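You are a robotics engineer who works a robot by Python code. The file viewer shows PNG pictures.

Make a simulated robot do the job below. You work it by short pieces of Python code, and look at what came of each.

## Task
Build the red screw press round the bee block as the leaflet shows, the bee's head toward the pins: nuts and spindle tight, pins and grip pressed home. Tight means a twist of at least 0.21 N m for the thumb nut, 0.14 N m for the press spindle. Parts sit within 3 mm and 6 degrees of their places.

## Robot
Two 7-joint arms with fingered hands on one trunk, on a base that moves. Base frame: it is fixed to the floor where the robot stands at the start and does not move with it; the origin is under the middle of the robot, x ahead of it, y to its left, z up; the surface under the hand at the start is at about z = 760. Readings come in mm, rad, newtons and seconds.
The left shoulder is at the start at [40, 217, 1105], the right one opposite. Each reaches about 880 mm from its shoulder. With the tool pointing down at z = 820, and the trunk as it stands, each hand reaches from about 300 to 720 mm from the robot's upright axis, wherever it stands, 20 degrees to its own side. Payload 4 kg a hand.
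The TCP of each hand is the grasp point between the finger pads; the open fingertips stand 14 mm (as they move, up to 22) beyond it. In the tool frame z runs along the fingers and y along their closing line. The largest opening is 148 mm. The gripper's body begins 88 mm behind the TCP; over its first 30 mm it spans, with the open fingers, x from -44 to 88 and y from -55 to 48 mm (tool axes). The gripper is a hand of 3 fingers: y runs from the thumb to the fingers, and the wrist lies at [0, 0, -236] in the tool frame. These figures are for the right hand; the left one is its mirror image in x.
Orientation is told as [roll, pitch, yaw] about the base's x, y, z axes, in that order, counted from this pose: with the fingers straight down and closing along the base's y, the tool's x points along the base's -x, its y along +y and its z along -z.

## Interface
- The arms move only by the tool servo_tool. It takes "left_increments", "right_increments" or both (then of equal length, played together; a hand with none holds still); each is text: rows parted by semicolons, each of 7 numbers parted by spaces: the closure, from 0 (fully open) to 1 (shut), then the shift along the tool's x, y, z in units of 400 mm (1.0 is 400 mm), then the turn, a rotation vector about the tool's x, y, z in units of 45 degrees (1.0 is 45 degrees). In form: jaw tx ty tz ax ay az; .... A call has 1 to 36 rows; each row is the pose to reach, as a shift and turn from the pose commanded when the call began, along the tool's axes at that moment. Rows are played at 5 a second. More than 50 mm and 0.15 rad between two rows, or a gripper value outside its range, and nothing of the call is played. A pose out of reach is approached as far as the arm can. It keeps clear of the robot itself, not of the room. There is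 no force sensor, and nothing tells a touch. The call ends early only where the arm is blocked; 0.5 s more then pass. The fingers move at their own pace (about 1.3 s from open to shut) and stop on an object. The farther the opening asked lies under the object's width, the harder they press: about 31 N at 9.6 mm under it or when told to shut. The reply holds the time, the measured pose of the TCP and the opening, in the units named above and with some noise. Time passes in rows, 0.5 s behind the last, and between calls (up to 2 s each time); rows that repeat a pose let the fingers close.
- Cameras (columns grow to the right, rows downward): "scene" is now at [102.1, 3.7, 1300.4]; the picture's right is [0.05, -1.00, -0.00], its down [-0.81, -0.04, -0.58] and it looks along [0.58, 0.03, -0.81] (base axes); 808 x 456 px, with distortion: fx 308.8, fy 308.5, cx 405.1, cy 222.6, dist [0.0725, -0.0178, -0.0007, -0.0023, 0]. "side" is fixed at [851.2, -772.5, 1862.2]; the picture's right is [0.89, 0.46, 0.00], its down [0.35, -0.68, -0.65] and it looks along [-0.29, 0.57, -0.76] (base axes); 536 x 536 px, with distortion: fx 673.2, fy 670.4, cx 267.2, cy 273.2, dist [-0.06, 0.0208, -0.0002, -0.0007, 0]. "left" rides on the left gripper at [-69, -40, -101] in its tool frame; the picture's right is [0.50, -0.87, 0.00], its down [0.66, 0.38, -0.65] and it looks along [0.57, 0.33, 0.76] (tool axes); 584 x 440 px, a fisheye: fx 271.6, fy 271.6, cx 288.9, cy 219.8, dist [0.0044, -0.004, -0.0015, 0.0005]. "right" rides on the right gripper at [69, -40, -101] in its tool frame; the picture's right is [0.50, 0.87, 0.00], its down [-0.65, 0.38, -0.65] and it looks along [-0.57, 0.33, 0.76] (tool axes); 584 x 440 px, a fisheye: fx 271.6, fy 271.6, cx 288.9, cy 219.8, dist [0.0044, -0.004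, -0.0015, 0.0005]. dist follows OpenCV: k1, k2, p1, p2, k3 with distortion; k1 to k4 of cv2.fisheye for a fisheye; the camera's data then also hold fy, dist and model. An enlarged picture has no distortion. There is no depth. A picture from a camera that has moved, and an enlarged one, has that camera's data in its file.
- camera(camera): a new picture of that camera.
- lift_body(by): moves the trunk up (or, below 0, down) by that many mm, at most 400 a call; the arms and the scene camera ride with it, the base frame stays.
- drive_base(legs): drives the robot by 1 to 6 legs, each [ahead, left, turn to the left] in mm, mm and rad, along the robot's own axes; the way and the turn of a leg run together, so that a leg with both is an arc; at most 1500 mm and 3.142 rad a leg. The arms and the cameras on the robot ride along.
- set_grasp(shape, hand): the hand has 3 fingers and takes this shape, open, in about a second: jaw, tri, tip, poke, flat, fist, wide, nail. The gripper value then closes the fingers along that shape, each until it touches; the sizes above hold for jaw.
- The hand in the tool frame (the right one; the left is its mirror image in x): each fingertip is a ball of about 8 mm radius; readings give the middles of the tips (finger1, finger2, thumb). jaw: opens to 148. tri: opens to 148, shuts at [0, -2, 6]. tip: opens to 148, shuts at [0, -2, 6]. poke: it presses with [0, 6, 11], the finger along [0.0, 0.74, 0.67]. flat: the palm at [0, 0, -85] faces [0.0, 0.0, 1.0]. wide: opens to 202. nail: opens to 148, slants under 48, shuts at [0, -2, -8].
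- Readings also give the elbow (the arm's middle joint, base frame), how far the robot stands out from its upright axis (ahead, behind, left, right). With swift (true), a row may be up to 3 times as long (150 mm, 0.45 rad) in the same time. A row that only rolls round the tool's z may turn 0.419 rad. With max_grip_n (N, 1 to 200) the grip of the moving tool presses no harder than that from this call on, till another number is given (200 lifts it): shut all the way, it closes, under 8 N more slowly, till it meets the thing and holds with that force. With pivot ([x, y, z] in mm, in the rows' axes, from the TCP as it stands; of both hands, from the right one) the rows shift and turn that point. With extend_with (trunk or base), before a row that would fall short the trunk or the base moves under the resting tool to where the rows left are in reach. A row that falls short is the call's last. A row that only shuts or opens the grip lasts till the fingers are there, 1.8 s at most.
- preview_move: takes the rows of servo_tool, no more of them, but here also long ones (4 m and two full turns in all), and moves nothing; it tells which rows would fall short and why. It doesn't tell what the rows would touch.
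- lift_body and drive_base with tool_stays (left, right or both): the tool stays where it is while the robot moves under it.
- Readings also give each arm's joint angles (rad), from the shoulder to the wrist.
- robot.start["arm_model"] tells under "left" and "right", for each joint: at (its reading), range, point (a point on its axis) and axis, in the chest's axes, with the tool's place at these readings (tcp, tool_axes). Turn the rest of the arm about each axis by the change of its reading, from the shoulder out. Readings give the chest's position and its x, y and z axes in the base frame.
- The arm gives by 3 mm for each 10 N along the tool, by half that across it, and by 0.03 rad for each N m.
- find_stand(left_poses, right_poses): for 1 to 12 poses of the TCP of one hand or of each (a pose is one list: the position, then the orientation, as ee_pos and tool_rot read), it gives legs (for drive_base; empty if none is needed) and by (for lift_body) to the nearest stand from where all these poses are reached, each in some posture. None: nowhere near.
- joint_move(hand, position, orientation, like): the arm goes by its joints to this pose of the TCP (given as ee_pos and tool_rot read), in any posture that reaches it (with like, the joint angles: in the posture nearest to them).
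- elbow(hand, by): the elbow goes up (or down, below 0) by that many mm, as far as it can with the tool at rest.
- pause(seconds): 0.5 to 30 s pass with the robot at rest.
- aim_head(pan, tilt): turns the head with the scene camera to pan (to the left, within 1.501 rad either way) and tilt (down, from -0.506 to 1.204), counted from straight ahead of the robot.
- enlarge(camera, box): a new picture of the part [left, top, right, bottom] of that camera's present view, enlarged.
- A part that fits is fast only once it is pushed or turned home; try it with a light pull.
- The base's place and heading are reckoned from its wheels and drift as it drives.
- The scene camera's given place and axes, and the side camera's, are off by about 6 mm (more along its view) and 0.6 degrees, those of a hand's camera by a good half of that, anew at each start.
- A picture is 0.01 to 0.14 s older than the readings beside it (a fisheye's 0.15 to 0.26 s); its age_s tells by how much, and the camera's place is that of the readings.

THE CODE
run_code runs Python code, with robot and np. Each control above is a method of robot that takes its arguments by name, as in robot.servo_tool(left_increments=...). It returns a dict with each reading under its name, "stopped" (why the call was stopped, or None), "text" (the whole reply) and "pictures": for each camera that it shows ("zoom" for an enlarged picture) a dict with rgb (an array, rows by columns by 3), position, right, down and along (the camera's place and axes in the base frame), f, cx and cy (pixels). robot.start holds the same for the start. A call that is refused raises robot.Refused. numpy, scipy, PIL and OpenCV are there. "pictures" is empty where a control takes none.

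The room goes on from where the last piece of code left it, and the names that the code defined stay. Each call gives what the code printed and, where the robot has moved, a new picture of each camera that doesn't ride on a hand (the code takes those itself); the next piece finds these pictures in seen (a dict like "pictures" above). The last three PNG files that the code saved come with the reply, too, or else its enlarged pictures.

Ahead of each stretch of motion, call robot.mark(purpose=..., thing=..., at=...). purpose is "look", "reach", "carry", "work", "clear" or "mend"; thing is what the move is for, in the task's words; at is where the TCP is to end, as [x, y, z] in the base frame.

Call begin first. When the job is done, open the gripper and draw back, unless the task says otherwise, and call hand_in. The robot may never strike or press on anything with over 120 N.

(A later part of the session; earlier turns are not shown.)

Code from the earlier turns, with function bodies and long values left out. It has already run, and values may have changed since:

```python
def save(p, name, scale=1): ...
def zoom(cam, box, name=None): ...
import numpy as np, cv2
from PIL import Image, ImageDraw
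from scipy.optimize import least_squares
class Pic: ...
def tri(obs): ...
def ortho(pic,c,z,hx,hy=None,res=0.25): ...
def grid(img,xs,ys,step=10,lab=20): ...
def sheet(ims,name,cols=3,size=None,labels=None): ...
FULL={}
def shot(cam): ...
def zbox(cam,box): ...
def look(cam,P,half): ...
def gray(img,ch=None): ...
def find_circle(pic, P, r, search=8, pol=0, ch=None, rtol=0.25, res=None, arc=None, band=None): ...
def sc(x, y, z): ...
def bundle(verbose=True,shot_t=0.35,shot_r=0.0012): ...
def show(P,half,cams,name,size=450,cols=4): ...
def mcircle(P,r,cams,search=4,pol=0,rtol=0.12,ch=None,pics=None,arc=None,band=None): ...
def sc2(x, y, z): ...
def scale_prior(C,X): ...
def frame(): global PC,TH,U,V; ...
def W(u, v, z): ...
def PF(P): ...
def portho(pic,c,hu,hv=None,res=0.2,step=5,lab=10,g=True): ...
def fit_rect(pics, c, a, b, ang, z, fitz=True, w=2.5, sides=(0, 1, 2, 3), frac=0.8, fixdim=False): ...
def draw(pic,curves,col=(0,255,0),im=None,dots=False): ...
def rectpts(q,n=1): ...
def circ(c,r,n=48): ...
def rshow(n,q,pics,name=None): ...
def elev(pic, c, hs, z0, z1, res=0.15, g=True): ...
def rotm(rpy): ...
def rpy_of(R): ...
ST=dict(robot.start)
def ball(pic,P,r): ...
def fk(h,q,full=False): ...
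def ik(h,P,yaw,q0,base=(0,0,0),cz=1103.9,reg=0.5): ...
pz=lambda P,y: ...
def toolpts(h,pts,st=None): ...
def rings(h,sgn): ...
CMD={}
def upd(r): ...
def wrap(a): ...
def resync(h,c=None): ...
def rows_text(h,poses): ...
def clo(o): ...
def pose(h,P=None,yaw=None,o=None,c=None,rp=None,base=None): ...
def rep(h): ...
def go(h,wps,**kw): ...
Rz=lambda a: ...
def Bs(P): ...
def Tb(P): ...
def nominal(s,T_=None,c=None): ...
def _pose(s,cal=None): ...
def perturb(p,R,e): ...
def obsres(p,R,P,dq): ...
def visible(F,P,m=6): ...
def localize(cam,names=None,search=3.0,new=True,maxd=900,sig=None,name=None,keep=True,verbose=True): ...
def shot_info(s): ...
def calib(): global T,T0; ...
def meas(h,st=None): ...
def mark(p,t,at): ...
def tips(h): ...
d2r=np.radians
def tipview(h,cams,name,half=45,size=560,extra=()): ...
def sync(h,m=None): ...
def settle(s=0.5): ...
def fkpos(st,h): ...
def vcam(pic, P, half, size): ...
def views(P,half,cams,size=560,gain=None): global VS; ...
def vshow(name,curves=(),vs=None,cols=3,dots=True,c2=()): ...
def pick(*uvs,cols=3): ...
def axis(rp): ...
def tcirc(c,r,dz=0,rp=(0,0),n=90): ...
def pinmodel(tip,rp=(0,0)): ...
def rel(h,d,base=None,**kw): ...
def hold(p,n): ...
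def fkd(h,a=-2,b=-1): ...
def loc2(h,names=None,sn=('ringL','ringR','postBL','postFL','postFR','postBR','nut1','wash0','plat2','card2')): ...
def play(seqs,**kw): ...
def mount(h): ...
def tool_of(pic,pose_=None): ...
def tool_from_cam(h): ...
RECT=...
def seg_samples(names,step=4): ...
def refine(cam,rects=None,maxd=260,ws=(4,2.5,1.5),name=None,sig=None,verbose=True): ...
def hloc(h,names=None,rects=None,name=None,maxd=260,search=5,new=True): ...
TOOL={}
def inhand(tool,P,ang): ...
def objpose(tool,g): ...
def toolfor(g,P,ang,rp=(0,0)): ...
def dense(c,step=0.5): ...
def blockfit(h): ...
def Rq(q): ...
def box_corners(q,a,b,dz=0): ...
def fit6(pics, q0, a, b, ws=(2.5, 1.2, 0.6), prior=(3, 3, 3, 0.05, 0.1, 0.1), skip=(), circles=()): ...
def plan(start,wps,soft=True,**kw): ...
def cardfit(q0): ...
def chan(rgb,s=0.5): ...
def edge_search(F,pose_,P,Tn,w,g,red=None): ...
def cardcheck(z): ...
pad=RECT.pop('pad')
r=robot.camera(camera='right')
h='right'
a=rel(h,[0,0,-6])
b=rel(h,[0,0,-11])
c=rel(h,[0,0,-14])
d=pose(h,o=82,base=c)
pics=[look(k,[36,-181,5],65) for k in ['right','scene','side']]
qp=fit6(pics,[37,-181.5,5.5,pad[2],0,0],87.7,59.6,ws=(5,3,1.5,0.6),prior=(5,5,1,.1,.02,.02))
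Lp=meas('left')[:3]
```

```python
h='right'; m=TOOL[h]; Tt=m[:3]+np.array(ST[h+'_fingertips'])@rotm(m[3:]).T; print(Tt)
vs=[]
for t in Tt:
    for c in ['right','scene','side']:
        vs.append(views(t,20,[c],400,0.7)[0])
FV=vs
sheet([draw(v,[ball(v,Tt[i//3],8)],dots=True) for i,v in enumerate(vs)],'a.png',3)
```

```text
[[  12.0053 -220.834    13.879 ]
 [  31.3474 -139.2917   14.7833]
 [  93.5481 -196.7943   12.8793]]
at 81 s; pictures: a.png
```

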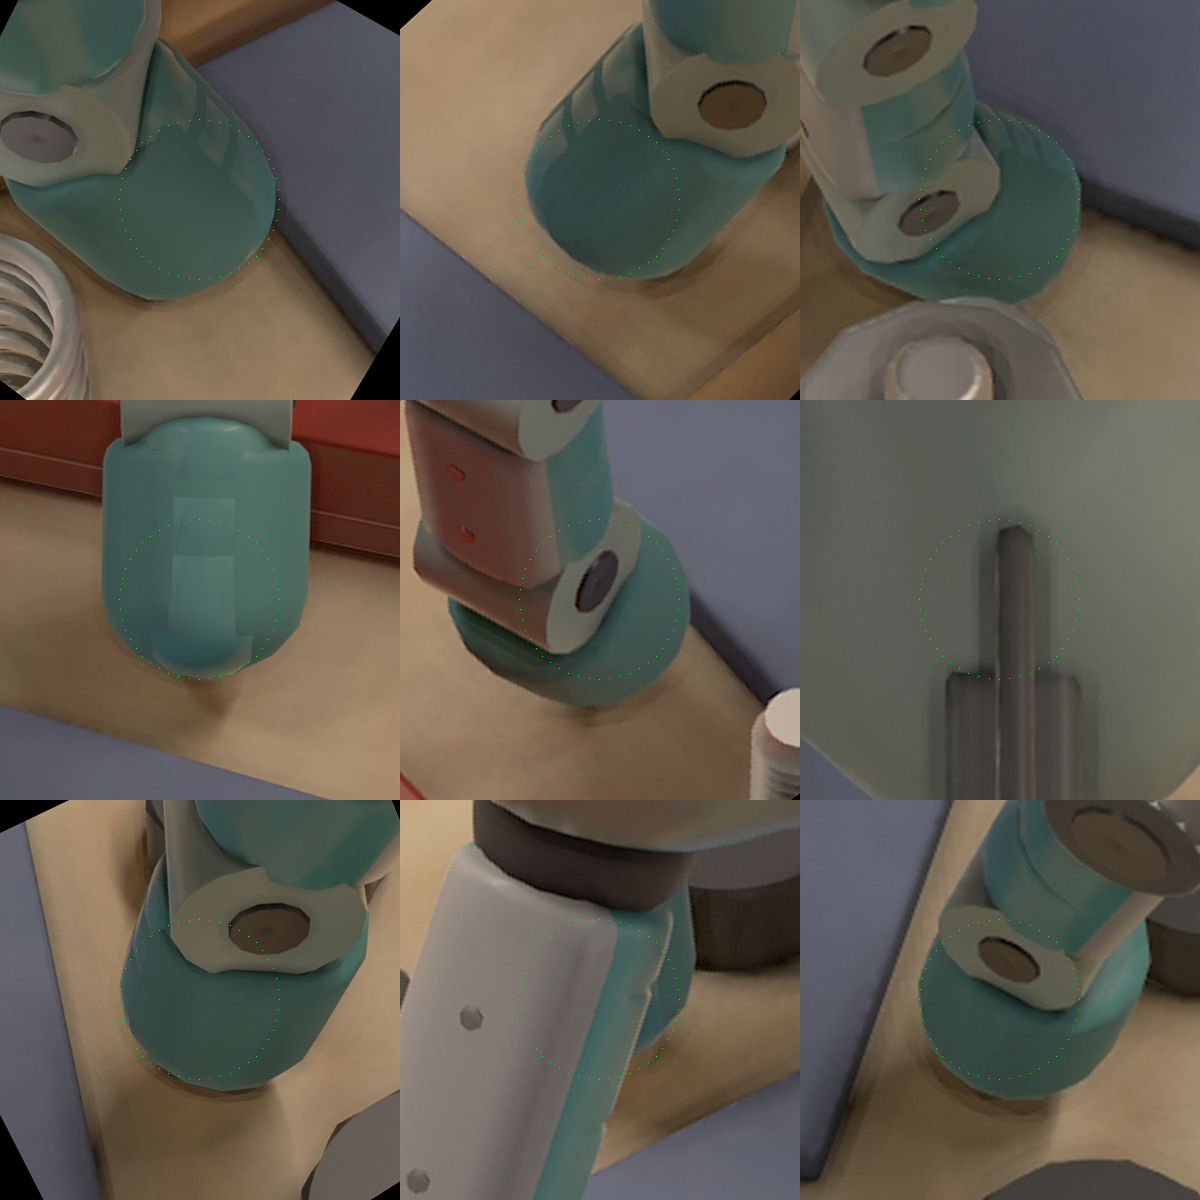

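```python
sil={0:[(10,190),(50,235),(90,272),(130,296),(165,300),(205,290),(245,268),(268,232),(277,190),(262,155),(235,120),(190,62)],
1:[(182,75),(140,122),(128,160),(128,198),(145,235),(180,265),(225,280),(275,275),(315,252),(360,203),(385,168)],
2:[(235,120),(268,150),(281,190),(275,235),(255,268),(225,292),(100,292),(60,268),(32,232)],
3:[(103,100),(102,195),(115,235),(150,268),(200,279),(250,268),(290,245),(306,205),(311,100)],
4:[(250,115),(278,150),(290,200),(283,245),(250,285),(200,306),(150,300),(100,277),(62,245),(50,205)],
6:[(150,95),(125,160),(121,205),(135,245),(170,278),(225,291),(275,280),(305,258),(335,205),(365,150)],
8:[(150,110),(122,170),(124,220),(150,262),(195,290),(245,298),(290,282),(325,243),(345,180)]}
Rt=rotm(m[3:]); dirs=[(Tt[i]-m[:3])*[1,1,0] for i in range(3)]; dirs=[d/np.linalg.norm(d) for d in dirs]
rmean=np.mean([np.hypot(*t[:2]) for t in ST[h+'_fingertips']])
def sdf(P,x,i):
    c=m[:3]+dirs[i]*(rmean+x[0]+x[5+i]*0.3)+[x[8],x[9],-6+x[1]]; ax=np.sin(x[2])*dirs[i]+np.cos(x[2])*np.array([0,0,1.])
    d=P-c; a=d@ax; rr=np.linalg.norm(d-a[...,None]*ax,axis=-1); R,rho=x[3],x[4]
    return np.hypot(np.maximum(rr-(R-rho),0),np.maximum(np.maximum(-a,a-12),0))-rho
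def resid(x):
    r=[]
    for k,pts in sil.items():
        p,d=FV[k].ray(np.array(pts,float)); t0=np.linalg.norm(Tt[k//3]-p); s=t0+np.arange(-30,30,0.1)
        r+=list(sdf(p+d[:,None]*s[None,:,None],x,k//3).min(1))
    return np.r_[np.array(r)/0.2,x[5:8],x[8:10]]
o=least_squares(resid,[3,2,0.45,10.5,8,0,0,0,0,0],loss='soft_l1'); x=o.x
print('radial',x[0],'up',x[1],'tilt',np.degrees(x[2]),'R',x[3],'rho',x[4],x[5:],np.abs(o.fun).mean()*0.2, np.sqrt(np.diag(np.linalg.inv(o.jac.T@o.jac))).round(2))
gr,gz=np.meshgrid(np.arange(-12,16,0.05),np.arange(-12,10,0.05)); P=m[:3]+dirs[0]*(rmean+gr[...,None])+np.array([0,0,1.])*(gz[...,None]-6)+[x[8],x[9],0]; ins=sdf(P,x,0)<0
print('bottom',gz[ins].min(),'at radial',gr[ins][gz[ins].argmin()],'innermost',gr[ins].min(),'at z',gz[ins][gr[ins].argmin()])
zb=gz[ins].min()
for hh in (2,3,4,5,5.5,6,7,8,10): print(hh,gr[ins&(gz<zb+hh)].min().round(2),end=' | ')
```

```text
radial 1.4820391642114783 up 1.367312092028523 tilt 31.93498089196494 R 10.452359310545042 rho 7.920061920933355 [ 5.9039 -1.3597 -0.1845  0.7996 -0.403 ] 0.4001854249461856 [0.34 0.27 0.02 0.07 0.62 1.21 1.14 0.94 0.08 0.12]
bottom -7.849999999999941 at radial 4.600000000000236 innermost -6.799999999999926 at z 2.2500000000002025
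2 -0.05 | 3 -1.65 | 4 -3.25 | 5 -4.45 | 5.5 -4.9 | 6 -5.3 | 7 -5.9 | 8 -6.35 | 10 -6.75 |
at 81 s; pictures: none, as the robot has not moved
```

```python
h='right'; sync(h,TOOL[h]); pad=np.array([qp[0],qp[1],qp[3],87.7,59.6,5.55])
mark('mend','blue pad',[51.9,-187,13.5])
a=pose(h,[51.9,-187,17],d2r(75.8),o=76); b=rel(h,[0,0,-3.5],a); c=rel(h,[0,0,-1.9],b); d=rel(h,[0,0,-0.1],c)
play({h:[a,b,c,d]}); rep(h); print(ST['right_fingertips'])
hloc(h,['nut1','nut2','wash1','wash2','hold1','yoke1','wash0'])
localize('scene',['postFR','postFL','postBL','wash0','brass','yoke2','plat2'],verbose=False)
tipview(h,['right','scene','side'],'a.png',66,extra=[rectpts(pad)])
```

```text
right t81.9 uvz [  53.29 -188.48   13.67] err [ 1.39 -1.48  2.17] [ 0.002   0.     -0.0041] open 75.3 q [1.421, 1.021, -1.641, 1.92, -2.232, 1.691, 0.696] chest z 1104.4
[[38.4, 21.8, 6.4], [-39.9, 22.9, 5.2], [0.5, -46.8, 5.9]]
edges right 57 of 163 circles 5 shift [ 0.08  0.14 -0.98] [-0.0001  0.0003 -0.0003] sd [0.16 0.1  0.12] {'base1': 0.12, 'sholder3': 0.0, 'base2': 0.23}
right tool [  52.523 -187.145   13.081    0.001   -0.002    1.321] tool-cmd [ 0.623 -0.145  1.581  0.001 -0.002 -0.002]
at 82 s; pictures: scene, side, a.png
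```

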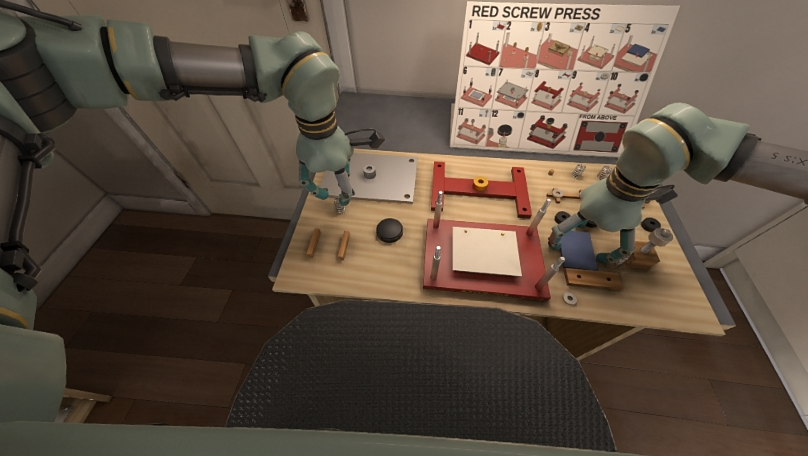

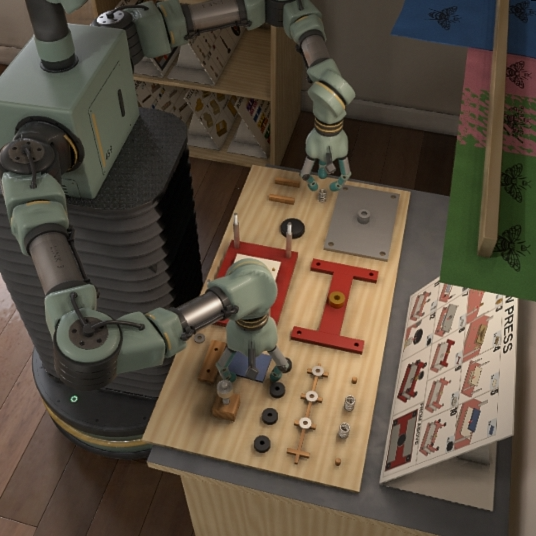

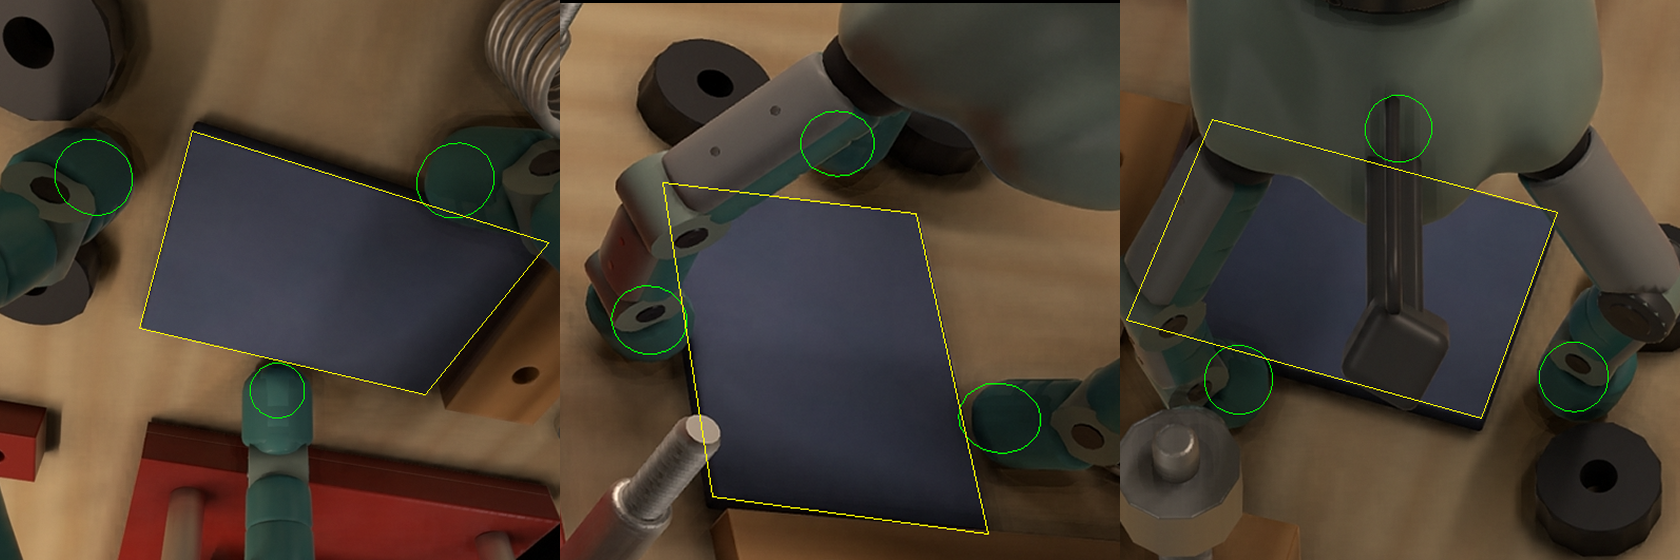

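```python
h='right'
a=rel(h,[-0.3,0,-1.0]); b=pose(h,o=61,base=a)
play({h:[a,b,b]},max_grip_n=5); rep(h); print(ST['right_fingertips'],[round(float(np.hypot(*t[:2])),1) for t in ST['right_fingertips']])
hloc(h,['nut1','nut2','wash1','wash2','hold1','yoke1','wash0'])
pics=[look(k,[36,-181,5],65) for k in ['right','side']]
qp=fit6(pics,[pad[0],pad[1],5.5,pad[2],0,0],87.7,59.6,ws=(3,1.5,0.6),prior=(5,5,1,.1,.02,.02))
views([38,-181,5],62,['right','side'],gain=0.7); vshow('a.png',[box_corners(qp,87.7,59.6)],dots=False)
```

```text
right t83.4 uvz [  53.52 -187.92   13.07] err [ 1.92 -0.92  2.57] [ 0.001  -0.003  -0.0021] open 63.3 q [1.419, 1.021, -1.641, 1.92, -2.229, 1.691, 0.695] chest z 1103.1
[[35.7, 20.1, 4.9], [-36.1, 20.1, 4.8], [0.5, -36.2, 5.2]] [41.0, 41.3, 36.2]
edges right 60 of 163 circles 4 shift [ 0.3  -0.74  0.51] [ 0.0013 -0.     -0.0004] sd [0.16 0.15 0.14] {'base1': 0.11, 'sholder3': -0.02, 'base2': 0.3}
right tool [  51.224 -187.11    12.905    0.003   -0.003    1.321] tool-cmd [-0.376 -0.11   2.405  0.003 -0.003 -0.002]
fit6 [  37.79 -183.57    5.54] [-3.75 -0.22 -0.11] sd [0.07 0.15 0.21] [0.13 0.16 0.19] n 144 154
at 83 s; pictures: scene, side, a.png
```

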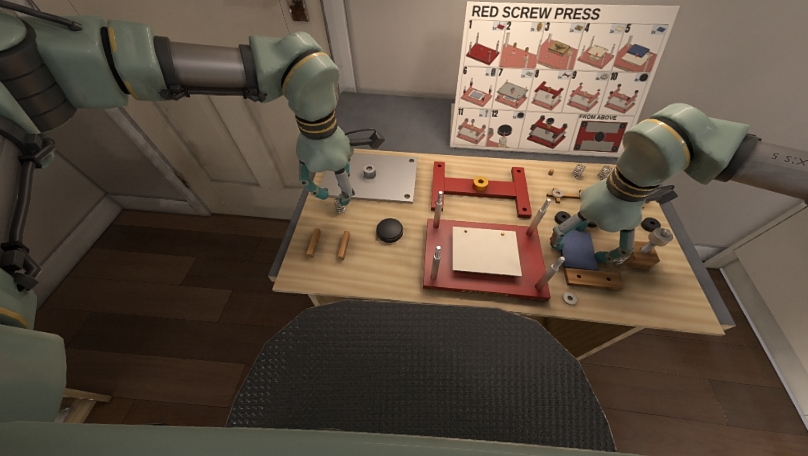

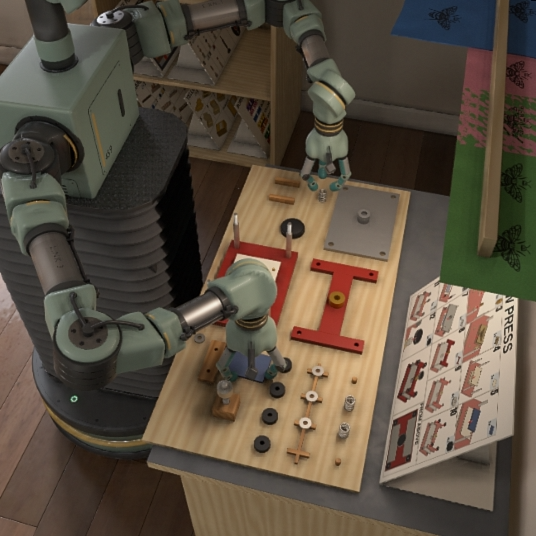

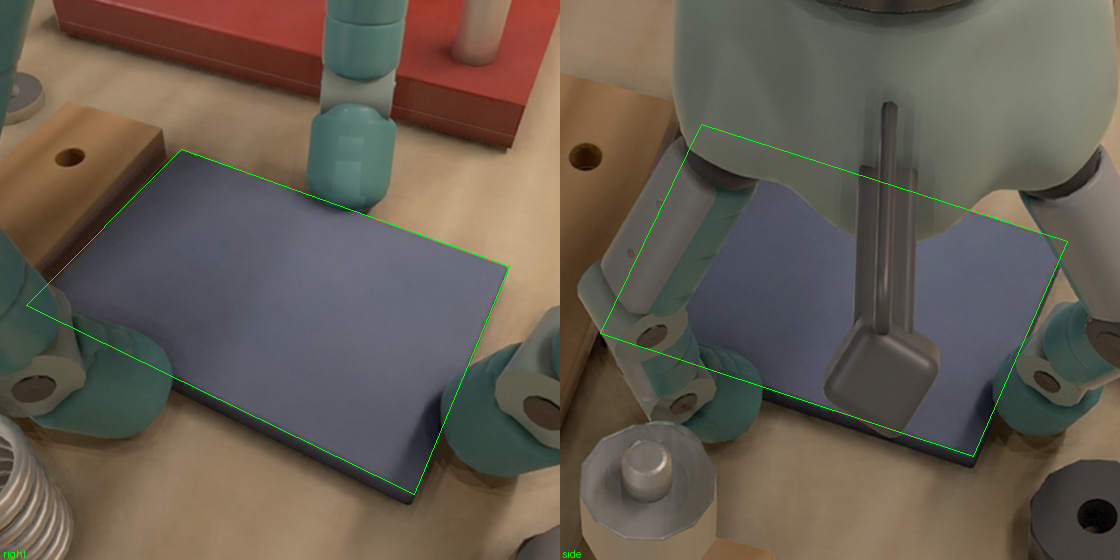

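```python
h='right'
mark('carry','blue pad',[-12,-13,46])
go(h,[rel(h,[0.3,0,18])],v=8,acc=0.5); print(ST['right_fingertips'],[round(float(np.hypot(*t[:2])),1) for t in ST['right_fingertips']])
hloc(h,['nut1','nut2','wash1','wash2','hold1','yoke1','wash0'])
localize('scene',['postFR','postFL','postBL','wash0','brass','yoke2','plat2'],verbose=False)
pics=[look(k,[36,-181,21],65) for k in ['right','scene','side']]
q2=fit6(pics,qp+[0.3,0,15,0,0,0],87.7,59.6,ws=(4,2,1,0.6))
views([38,-181,20],62,['right','scene','side'],gain=0.7); vshow('a.png',[box_corners(q2,87.7,59.6)],dots=False)
```

```text
right t85.2 uvz [  53.72 -187.97   29.57] err [ 1.82 -0.97  1.07] [-0.001  -0.002  -0.0041] open 61.9 q [1.456, 1.025, -1.634, 1.932, -2.218, 1.73, 0.682] chest z 1104.4
[[34.5, 20.3, 6.1], [-34.2, 20.0, 6.5], [0.4, -38.2, 6.9]] [40.0, 39.6, 38.2]
edges right 59 of 168 circles 5 shift [ 0.62  0.08 -0.64] [0.0006 0.0003 0.0023] sd [0.17 0.12 0.12] {'base1': 0.13, 'sholder3': -0.02, 'holder2': -0.11}
right tool [  52.638 -186.431   29.793    0.002   -0.003    1.321] tool-cmd [ 0.738  0.569  1.293  0.002 -0.003 -0.002]
fit6 [  36.7  -184.43   19.18] [-6.83  3.26  3.91] sd [0.07 0.09 0.12] [0.17 0.2  0.15] n 110 166
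at 85 s; pictures: scene, side, a.png
```

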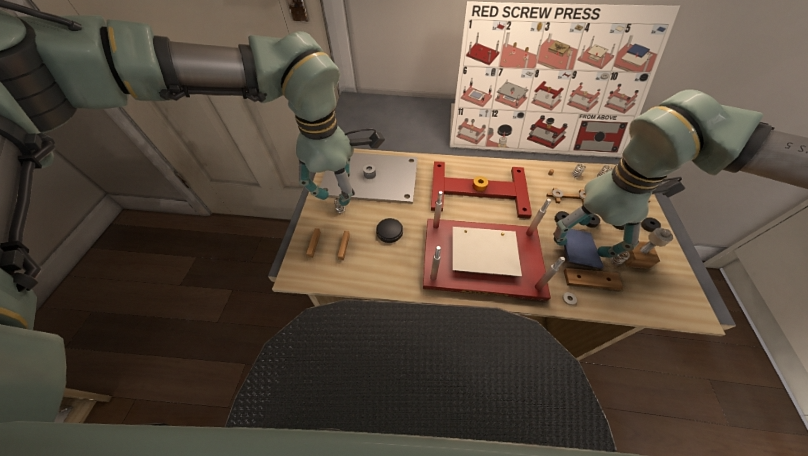

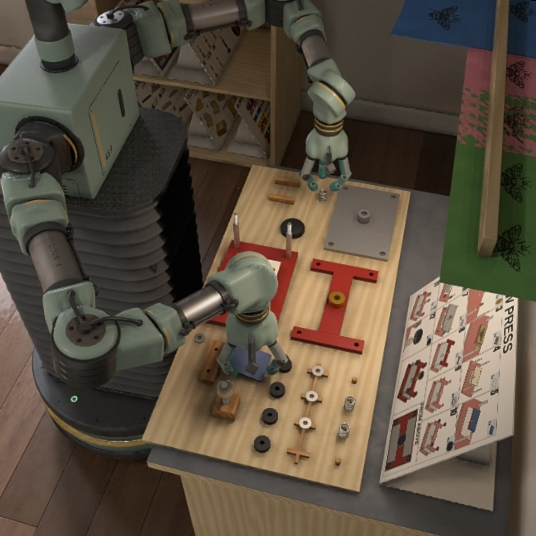

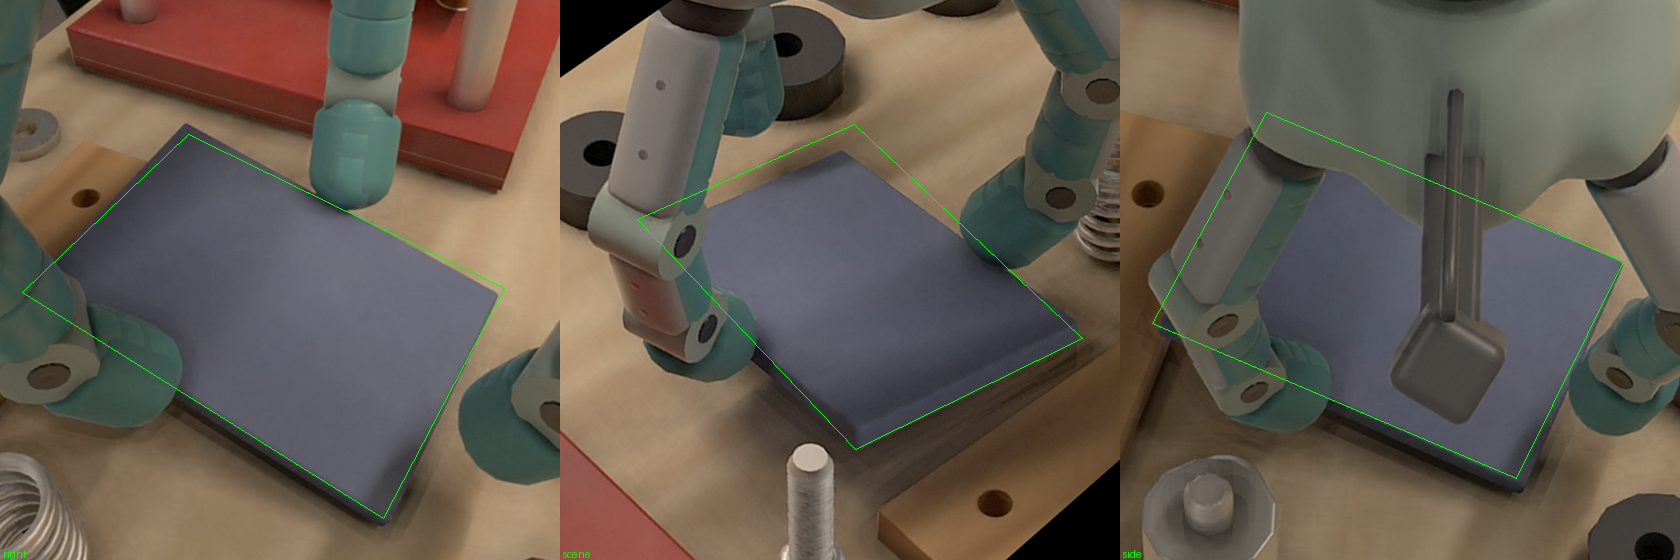

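```python
pics=[look(k,[36,-181,21],65) for k in ['right','scene','side']]
q2=fit6(pics,[36.5,-184.5,19,d2r(-6.8),d2r(3),d2r(10)],87.7,59.6,ws=(4,2,1,0.6))
print(np.round(box_corners(q2,87.7,59.6),1)); print(ST['clock'])
views([38,-181,20],62,['right','scene','side'],gain=0.7); vshow('a.png',[box_corners(q2,87.7,59.6)],dots=False)
```

```text
fit6 [  37.54 -183.6    17.98] [-4.68  6.03 10.49] sd [0.04 0.04 0.05] [0.08 0.12 0.09] n 239 264
[[  83.2 -157.2   12.3]
 [  77.8 -216.3    7. ]
 [  -8.1 -210.    23.6]
 [  -2.7 -150.9   29. ]
 [  83.2 -157.2   12.3]]
85.2
at 85 s; pictures: a.png
```

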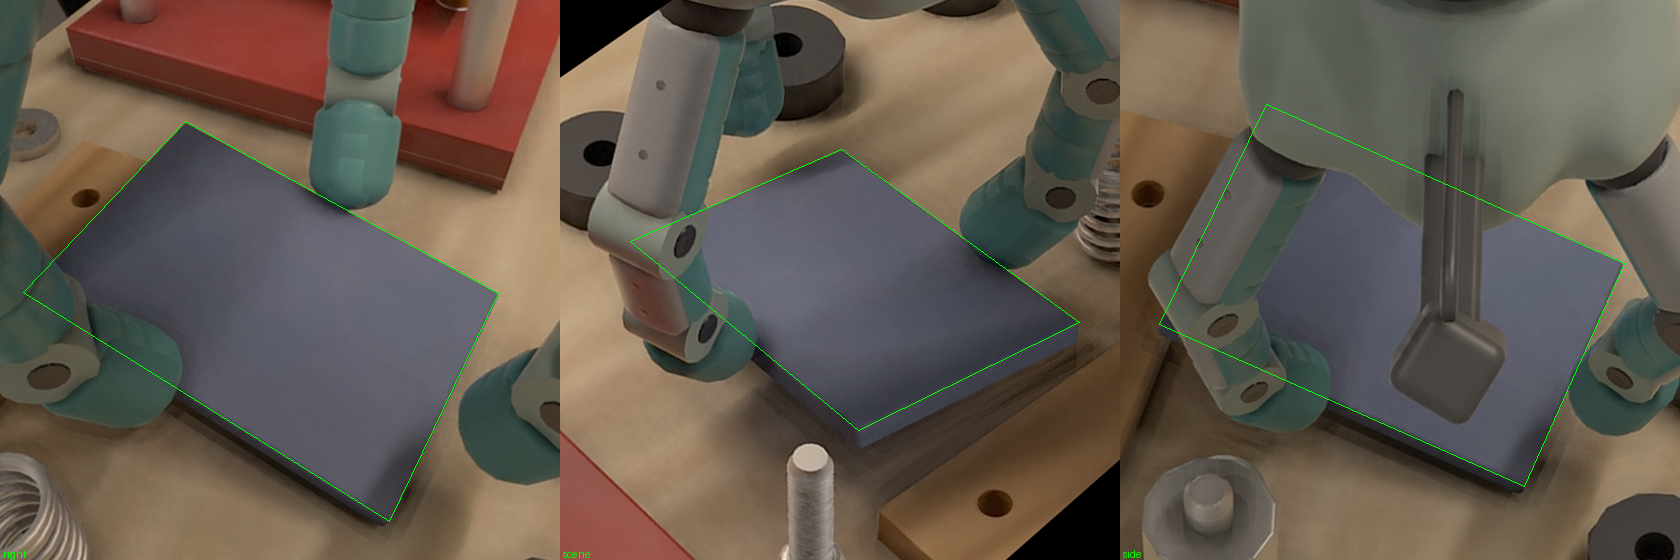

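```python
h='right'; sync(h,TOOL[h]); t_ref=TOOL[h].copy(); q_ref=q2.copy()
def padnow(tool,q_ref,t_ref):
    D=rotm(tool[3:])@rotm(t_ref[3:]).T; P=tool[:3]+D@(q_ref[:3]-t_ref[:3]); dy=tool[5]-t_ref[5]
    tl=Rz(dy)@[q_ref[4],q_ref[5],0]; return np.r_[P,q_ref[3]+dy,tl[0],tl[1]]
mark('carry','blue pad',[-9.5,-15.3,50])
go(h,[rel(h,[0,0,26])],v=12,acc=0.5); print([round(float(np.hypot(*t[:2])),1) for t in ST['right_fingertips']])
hloc(h,['nut1','nut2','wash1','wash2','hold1','yoke1','wash0'])
qe=padnow(TOOL[h],q_ref,t_ref); print('expected',qe[:3],np.degrees(qe[3:]))
pics=[look(k,qe[:3],65) for k in ['right','side']]
q3=fit6(pics,qe,87.7,59.6,ws=(4,2,1,0.6))
same=np.linalg.norm(q3[:3]-qe[:3])<1.2 and np.degrees(np.linalg.norm(q3[3:]-qe[3:]))<3.5
print('same',same)
if same:
    t_ref=TOOL[h].copy(); q_ref=q3.copy(); y=CMD[h][5]+(d2r(-90)-q3[3]); y0=CMD[h][5]
    d=Rz(y-y0)@(t_ref[:3]-q3[:3]); P=np.array([-8+d[0],d[1],67.]); print(P,np.degrees(y))
    go(h,[pose(h,[45,-186,168],y0-0.35),pose(h,[-6,-120,170],y0-0.85),pose(h,[P[0],P[1]-3,168],y+0.05),pose(h,[P[0],P[1],120],y),pose(h,P,y)],v=34,rnd=30)
    print([round(float(np.hypot(*t[:2])),1) for t in ST['right_fingertips']])
    hloc(h,name='b.png')
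    localize('scene',['postFR','postFL','postBL','wash0','nut1','hold1','plat2'],verbose=False)
    qe=padnow(TOOL[h],q_ref,t_ref); print('expected',qe[:3],np.degrees(qe[3:]))
    q3=fit6([look(k,qe[:3],65) for k in ['right','side','scene']],qe,87.7,59.6,ws=(4,2,1,0.6))
    print(np.round(box_corners(q3,87.7,59.6),1))
views(q3[:3],62,['right','scene','side'],gain=0.7); vshow('a.png',[box_corners(q3,87.7,59.6)],dots=False)
```

```text
right t86.8 uvz [  53.94 -186.58   56.87] err [ 1.3  -0.15  1.08] [-0.001  -0.002  -0.0041] open 60.3 q [1.522, 1.033, -1.639, 1.95, -2.19, 1.777, 0.665] chest z 1106.0
[38.6, 37.8, 38.2]
edges right 52 of 151 circles 5 shift [ 0.77 -1.23  0.04] [-0.0001  0.0025 -0.0015] sd [0.2  0.15 0.13] {'base1': 0.23, 'sholder3': -0.04, 'holder1': -0.1}
right tool [  51.422 -187.52    55.331    0.001   -0.002    1.32 ] tool-cmd [-1.216 -1.088 -0.462  0.001 -0.002 -0.003]
expected [  36.3344 -184.6847   43.5111] [-4.7404  6.0449 10.4875]
fit6 [  35.61 -185.91   46.55] [-6.42  9.83  4.68] sd [0.15 0.45 0.55] [0.51 0.68 0.82] n 24 46
same False
at 87 s; pictures: scene, side, a.png
```

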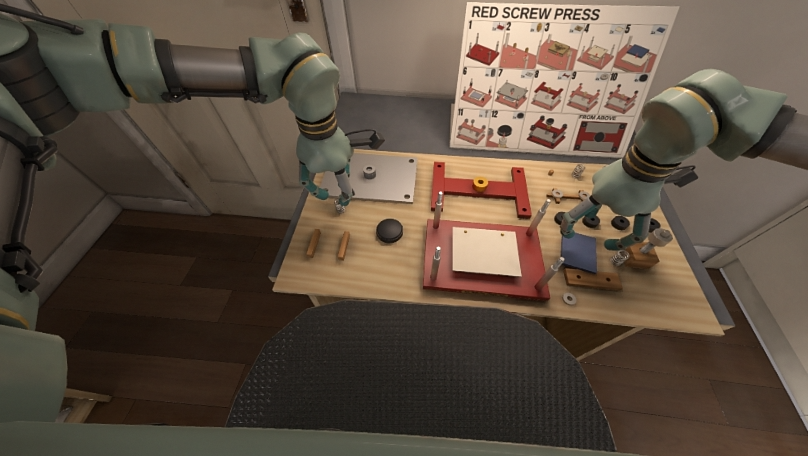

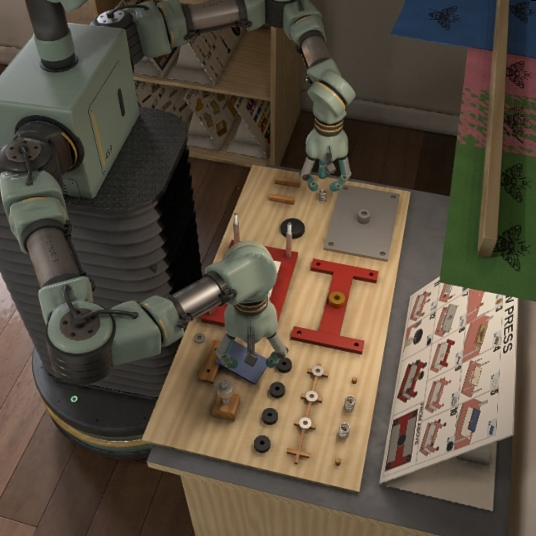

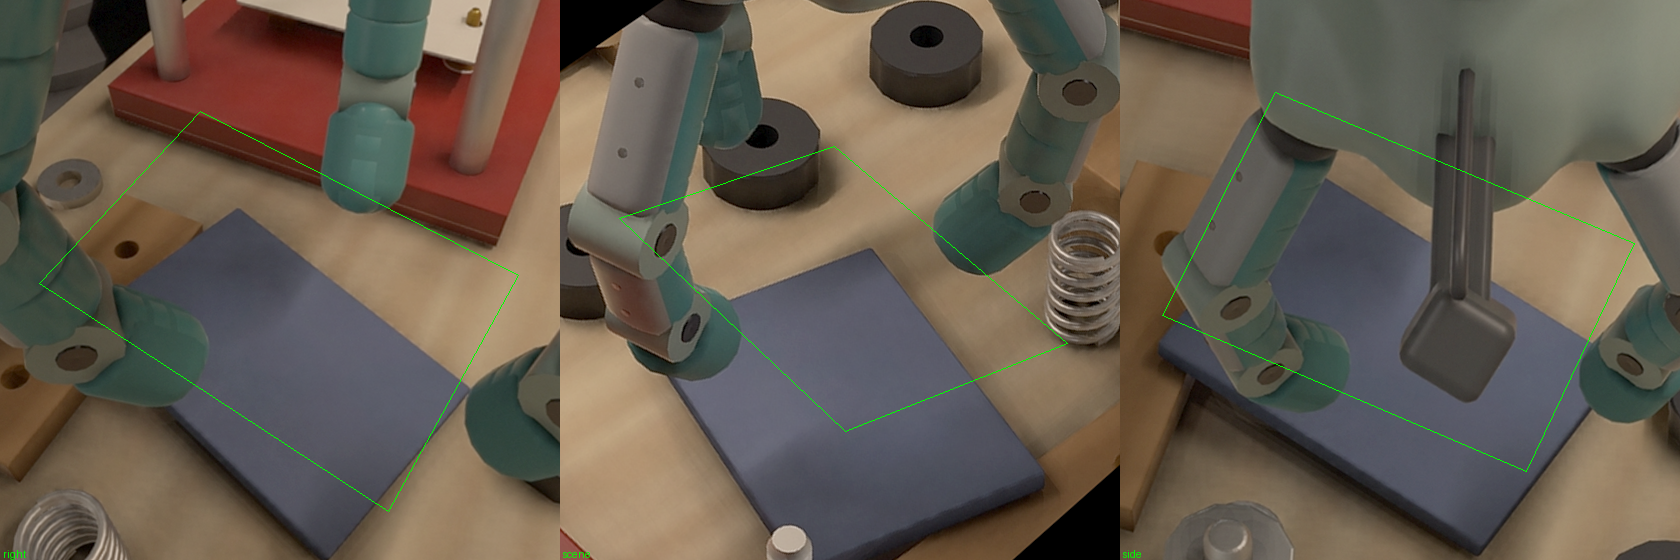

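```python
h='right'
hloc(h,['nut1','nut2','wash1','wash2','hold1','yoke1','wash0'],rects=['base','sholder','card'])
localize('scene',['postFR','postFL','postBL','wash0','brass','yoke2','plat2','nut1','nut2'])
views([32,-185,8],70,['right','scene','side'],gain=0.7); vshow('a.png')
```

```text
edges right 43 of 93 circles 5 shift [ 0.74 -1.22  0.04] [-0.0001  0.0023 -0.0015] sd [0.2  0.15 0.13] {'base1': 0.22, 'sholder2': -0.12, 'sholder3': -0.04}
right tool [  51.411 -187.514   55.318    0.001   -0.002    1.32 ] tool-cmd [-1.227 -1.082 -0.475  0.001 -0.002 -0.003]
loc scene 8 shift [-0.02  0.05 -0.04] [ 0.     -0.     -0.0001] res 0.01
at 87 s; pictures: a.png
```

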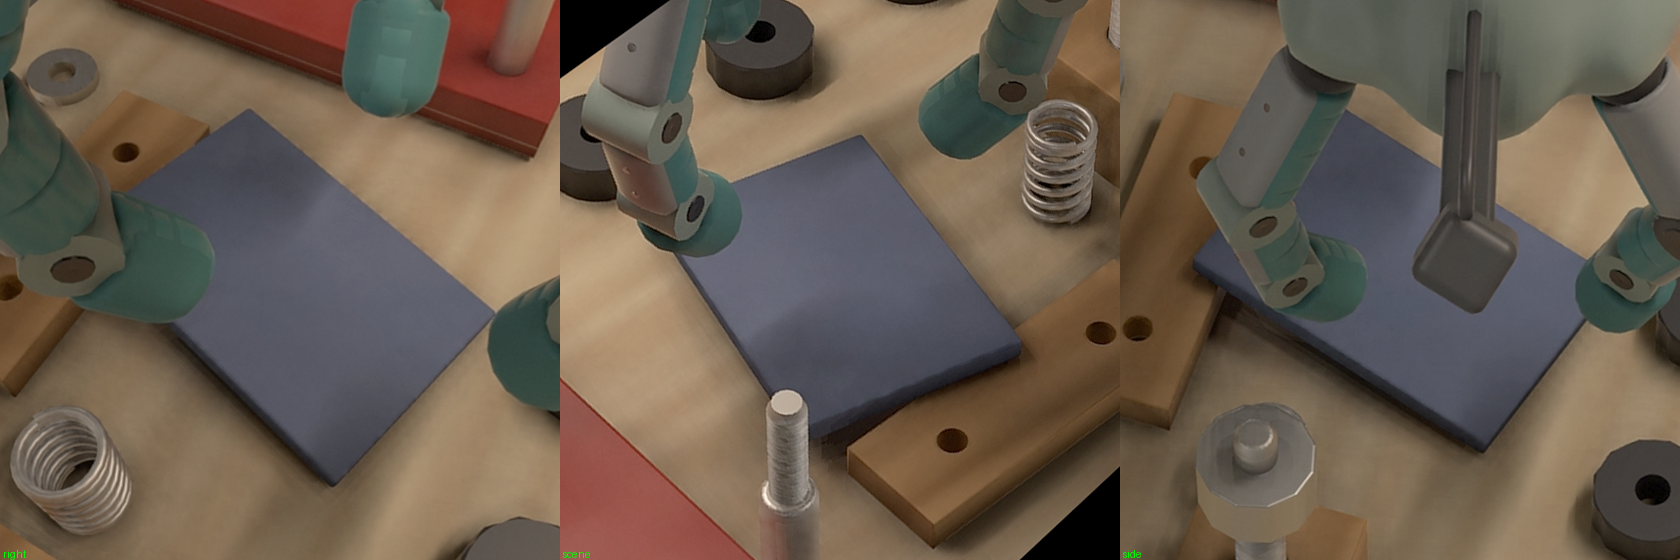

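```python
c_fr,e=pick((335,478),(862,136),(1486,445)); print('far right',c_fr,e)
c_nr,e=pick((1020,343),(1194,262)); print('near right',c_nr,e)
c_fl,e=pick((494,315),(1586,319)); print(c_fl,e)
d=c_fr-c_nr; ang=np.arctan2(d[1],d[0]); print(np.degrees(ang),np.linalg.norm(d))
cen=(c_fr+c_nr)/2+29.8*np.array([-np.sin(ang),np.cos(ang),0]); tl=Rz(ang)@[0,np.arcsin(-d[2]/88),0]
pics=[look(k,cen,65) for k in ['right','scene','side']]
q3=fit6(pics,np.r_[cen,ang,tl[:2]],87.7,59.6,ws=(3,2,1,0.6))
print(np.round(box_corners(q3,87.7,59.6),1))
vshow('a.png',[box_corners(q3,87.7,59.6)],dots=False)
```

```text
far right [  66.3398 -223.198     6.8813] [0.51, 0.34, 0.47]
near right [ -16.877  -199.93     14.8369] [0.07, 0.07]
[  82.4147 -192.4602   35.1401] [4.98, 4.98]
-15.621367104597814 86.77405638883484
fit6 [  32.94 -183.09   10.97] [-15.65  -0.23   6.36] sd [0.05 0.03 0.05] [0.07 0.1  0.09] n 290 327
[[  82.9 -166.2    5.3]
 [  66.9 -223.6    7.3]
 [ -17.  -199.9   16.6]
 [  -1.  -142.6   14.6]
 [  82.9 -166.2    5.3]]
at 87 s; pictures: a.png
```

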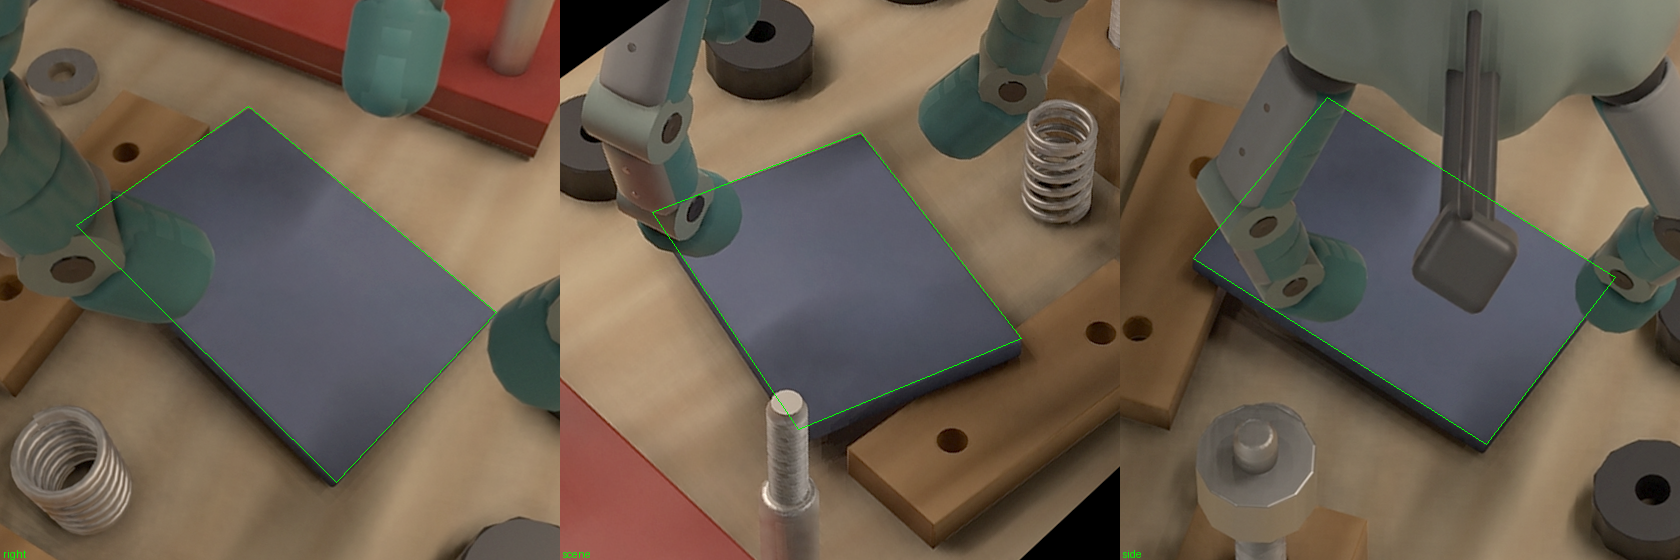

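```python
h='right'; sync(h,TOOL[h]); CMD[h][5]=TOOL[h][5]
mark('mend','blue pad',[51.7,-187.1,13.6])
go(h,[pose(h,[51.7,-187.1,42],d2r(76.5),o=75.5),pose(h,[51.7,-187.1,29],d2r(76.5),o=75.5)],v=14,rnd=5,acc=0.5)
hloc(h,['nut1','nut2','wash1','wash2','hold1','yoke1','wash0'],rects=['base','sholder','card']); print([round(float(np.hypot(*t[:2])),1) for t in ST['right_fingertips']])
sync(h,TOOL[h])
b=pose(h,[51.7,-187.1,13.0])
go(h,[pose(h,[51.7,-187.1,25]),b],v=7,rnd=2,acc=0.6)
hloc(h,['nut1','nut2','wash1','wash2','hold1','yoke1','wash0'],rects=['base','sholder','card'])
localize('scene',['postFR','postFL','postBL','wash0','brass','yoke2','plat2'],verbose=False)
q3=fit6([look(k,q3[:3],65) for k in ['right','scene','side']],q3,87.7,59.6,ws=(2,1,0.6))
tipview(h,['right','scene','side'],'a.png',70,extra=[box_corners(q3,87.7,59.6)])
```

```text
right t88.1 uvz [  55.25 -188.02   29.27] err [ 3.55 -0.92  0.27] [ 0.001  -0.001  -0.0043] open 75.4 q [1.459, 1.023, -1.646, 1.93, -2.213, 1.717, 0.679] chest z 1106.0
edges right 46 of 113 circles 5 shift [-0.19  1.13 -0.2 ] [0.0005 0.0006 0.0017] sd [0.17 0.12 0.12] {'base1': 0.11, 'sholder3': -0.03}
right tool [  52.483 -185.029   28.814    0.003   -0.003    1.332] tool-cmd [ 0.783  2.071 -0.186  0.003 -0.003 -0.003]
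[45.7, 45.2, 46.7]
right t89.6 uvz [  52.18 -189.25   14.57] err [ 0.48 -2.15  1.57] [ 0.001  -0.001  -0.0043] open 75.0 q [1.426, 1.026, -1.649, 1.92, -2.225, 1.682, 0.684] chest z 1106.0
edges right 52 of 106 circles 4 shift [0.69 0.77 0.67] [ 0.0013 -0.0007  0.0013] sd [0.16 0.15 0.15] {'sholder0': -0.25, 'base1': 0.12, 'sholder3': -0.02, 'base2': 0.17}
right tool [  51.773 -188.367   13.862    0.002   -0.003    1.332] tool-cmd [ 0.073 -1.267  0.862  0.002 -0.003 -0.004]
fit6 [  33.45 -183.57   11.38] [-15.56  -0.34   6.44] sd [0.05 0.04 0.05] [0.08 0.11 0.1 ] n 222 292
at 90 s; pictures: scene, side, a.png
```

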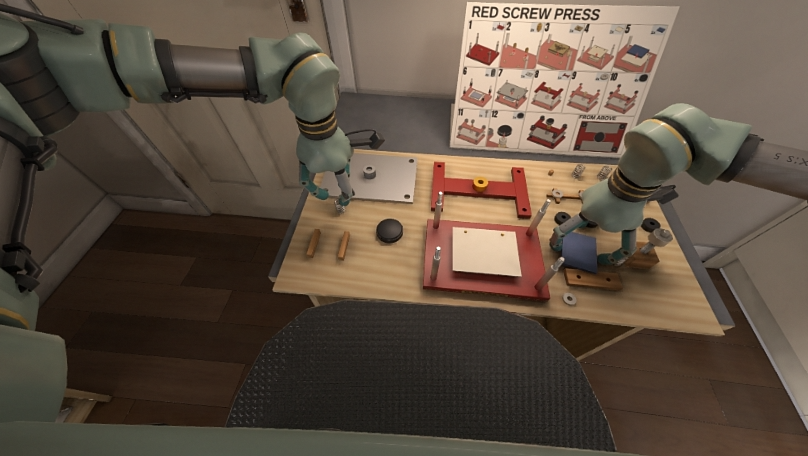

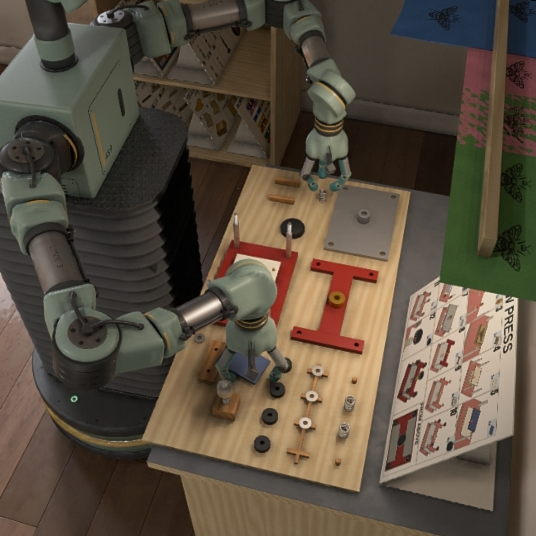

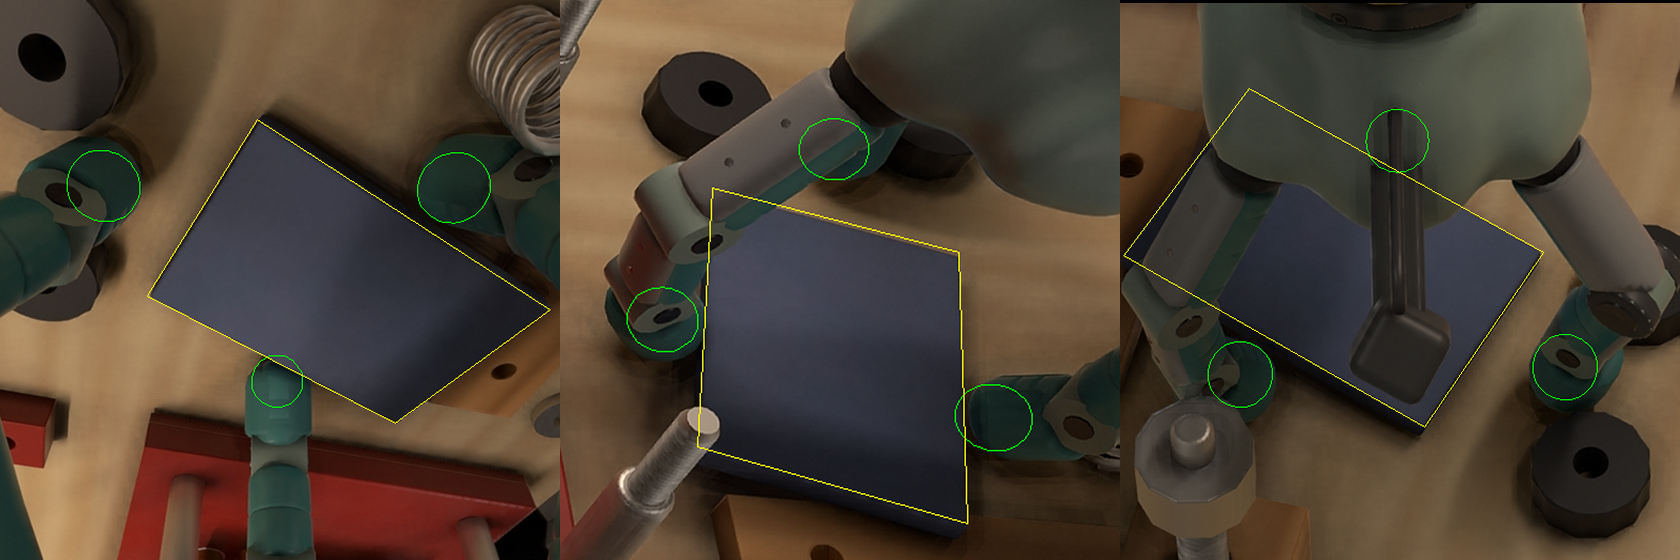

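```python
h='right'
radii=lambda h:[round(float(np.hypot(*t[:2])),1) for t in ST[h+'_fingertips']]
a=rel(h,[0,1.0,-1.3]); b=pose(h,o=60,base=a)
play({h:[a,b,b]},max_grip_n=10); rep(h); print(radii(h))
mark('carry','blue pad',[-8,-19,46])
go(h,[rel(h,[0,0,20])],v=8,acc=0.5); print(radii(h))
hloc(h,['nut1','nut2','wash1','wash2','hold1','yoke1','wash0'],rects=['base','sholder','card'])
localize('scene',['postFR','postFL','postBL','wash0','brass','yoke2','plat2'],verbose=False)
q4=fit6([look(k,[33,-183,30],65) for k in ['right','scene','side']],q3+[0,0,TOOL[h][2]-13.3,0,0,0],87.7,59.6,ws=(4,2,1,0.6))
print(np.round(box_corners(q4,87.7,59.6),1))
views(q4[:3],62,['right','scene','side'],gain=0.7); vshow('a.png',[box_corners(q4,87.7,59.6)],dots=False)
```

```text
right t91.6 uvz [  52.86 -189.41   13.87] err [ 1.16 -3.31  2.17] [ 0.001   0.001  -0.0063] open 61.0 q [1.426, 1.023, -1.649, 1.916, -2.224, 1.686, 0.684] chest z 1106.0
[40.7, 40.9, 38.6]
right t93.4 uvz [  53.45 -188.22   33.37] err [ 1.75 -2.12  1.67] [ 0.001  -0.001  -0.0063] open 61.4 q [1.464, 1.028, -1.641, 1.932, -2.211, 1.728, 0.67] chest z 1106.0
[39.2, 41.3, 37.9]
edges right 50 of 111 circles 4 shift [-0.02  0.25 -1.04] [-0.0007  0.0006 -0.0003] sd [0.18 0.14 0.19] {'sholder0': -0.15, 'base1': -0.02, 'sholder3': -0.05}
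right tool [  52.35  -186.645   32.328    0.004   -0.002    1.332] tool-cmd [ 0.65  -0.545  0.628  0.004 -0.002 -0.003]
fit6 [  36.9  -183.58   29.97] [-13.74   0.2    6.62] sd [0.05 0.04 0.05] [0.08 0.11 0.1 ] n 205 272
[[  86.2 -165.    24.3]
 [  72.2 -222.9   25.7]
 [ -12.4 -202.1   35.6]
 [   1.6 -144.2   34.2]
 [  86.2 -165.    24.3]]
at 93 s; pictures: scene, side, a.png
```

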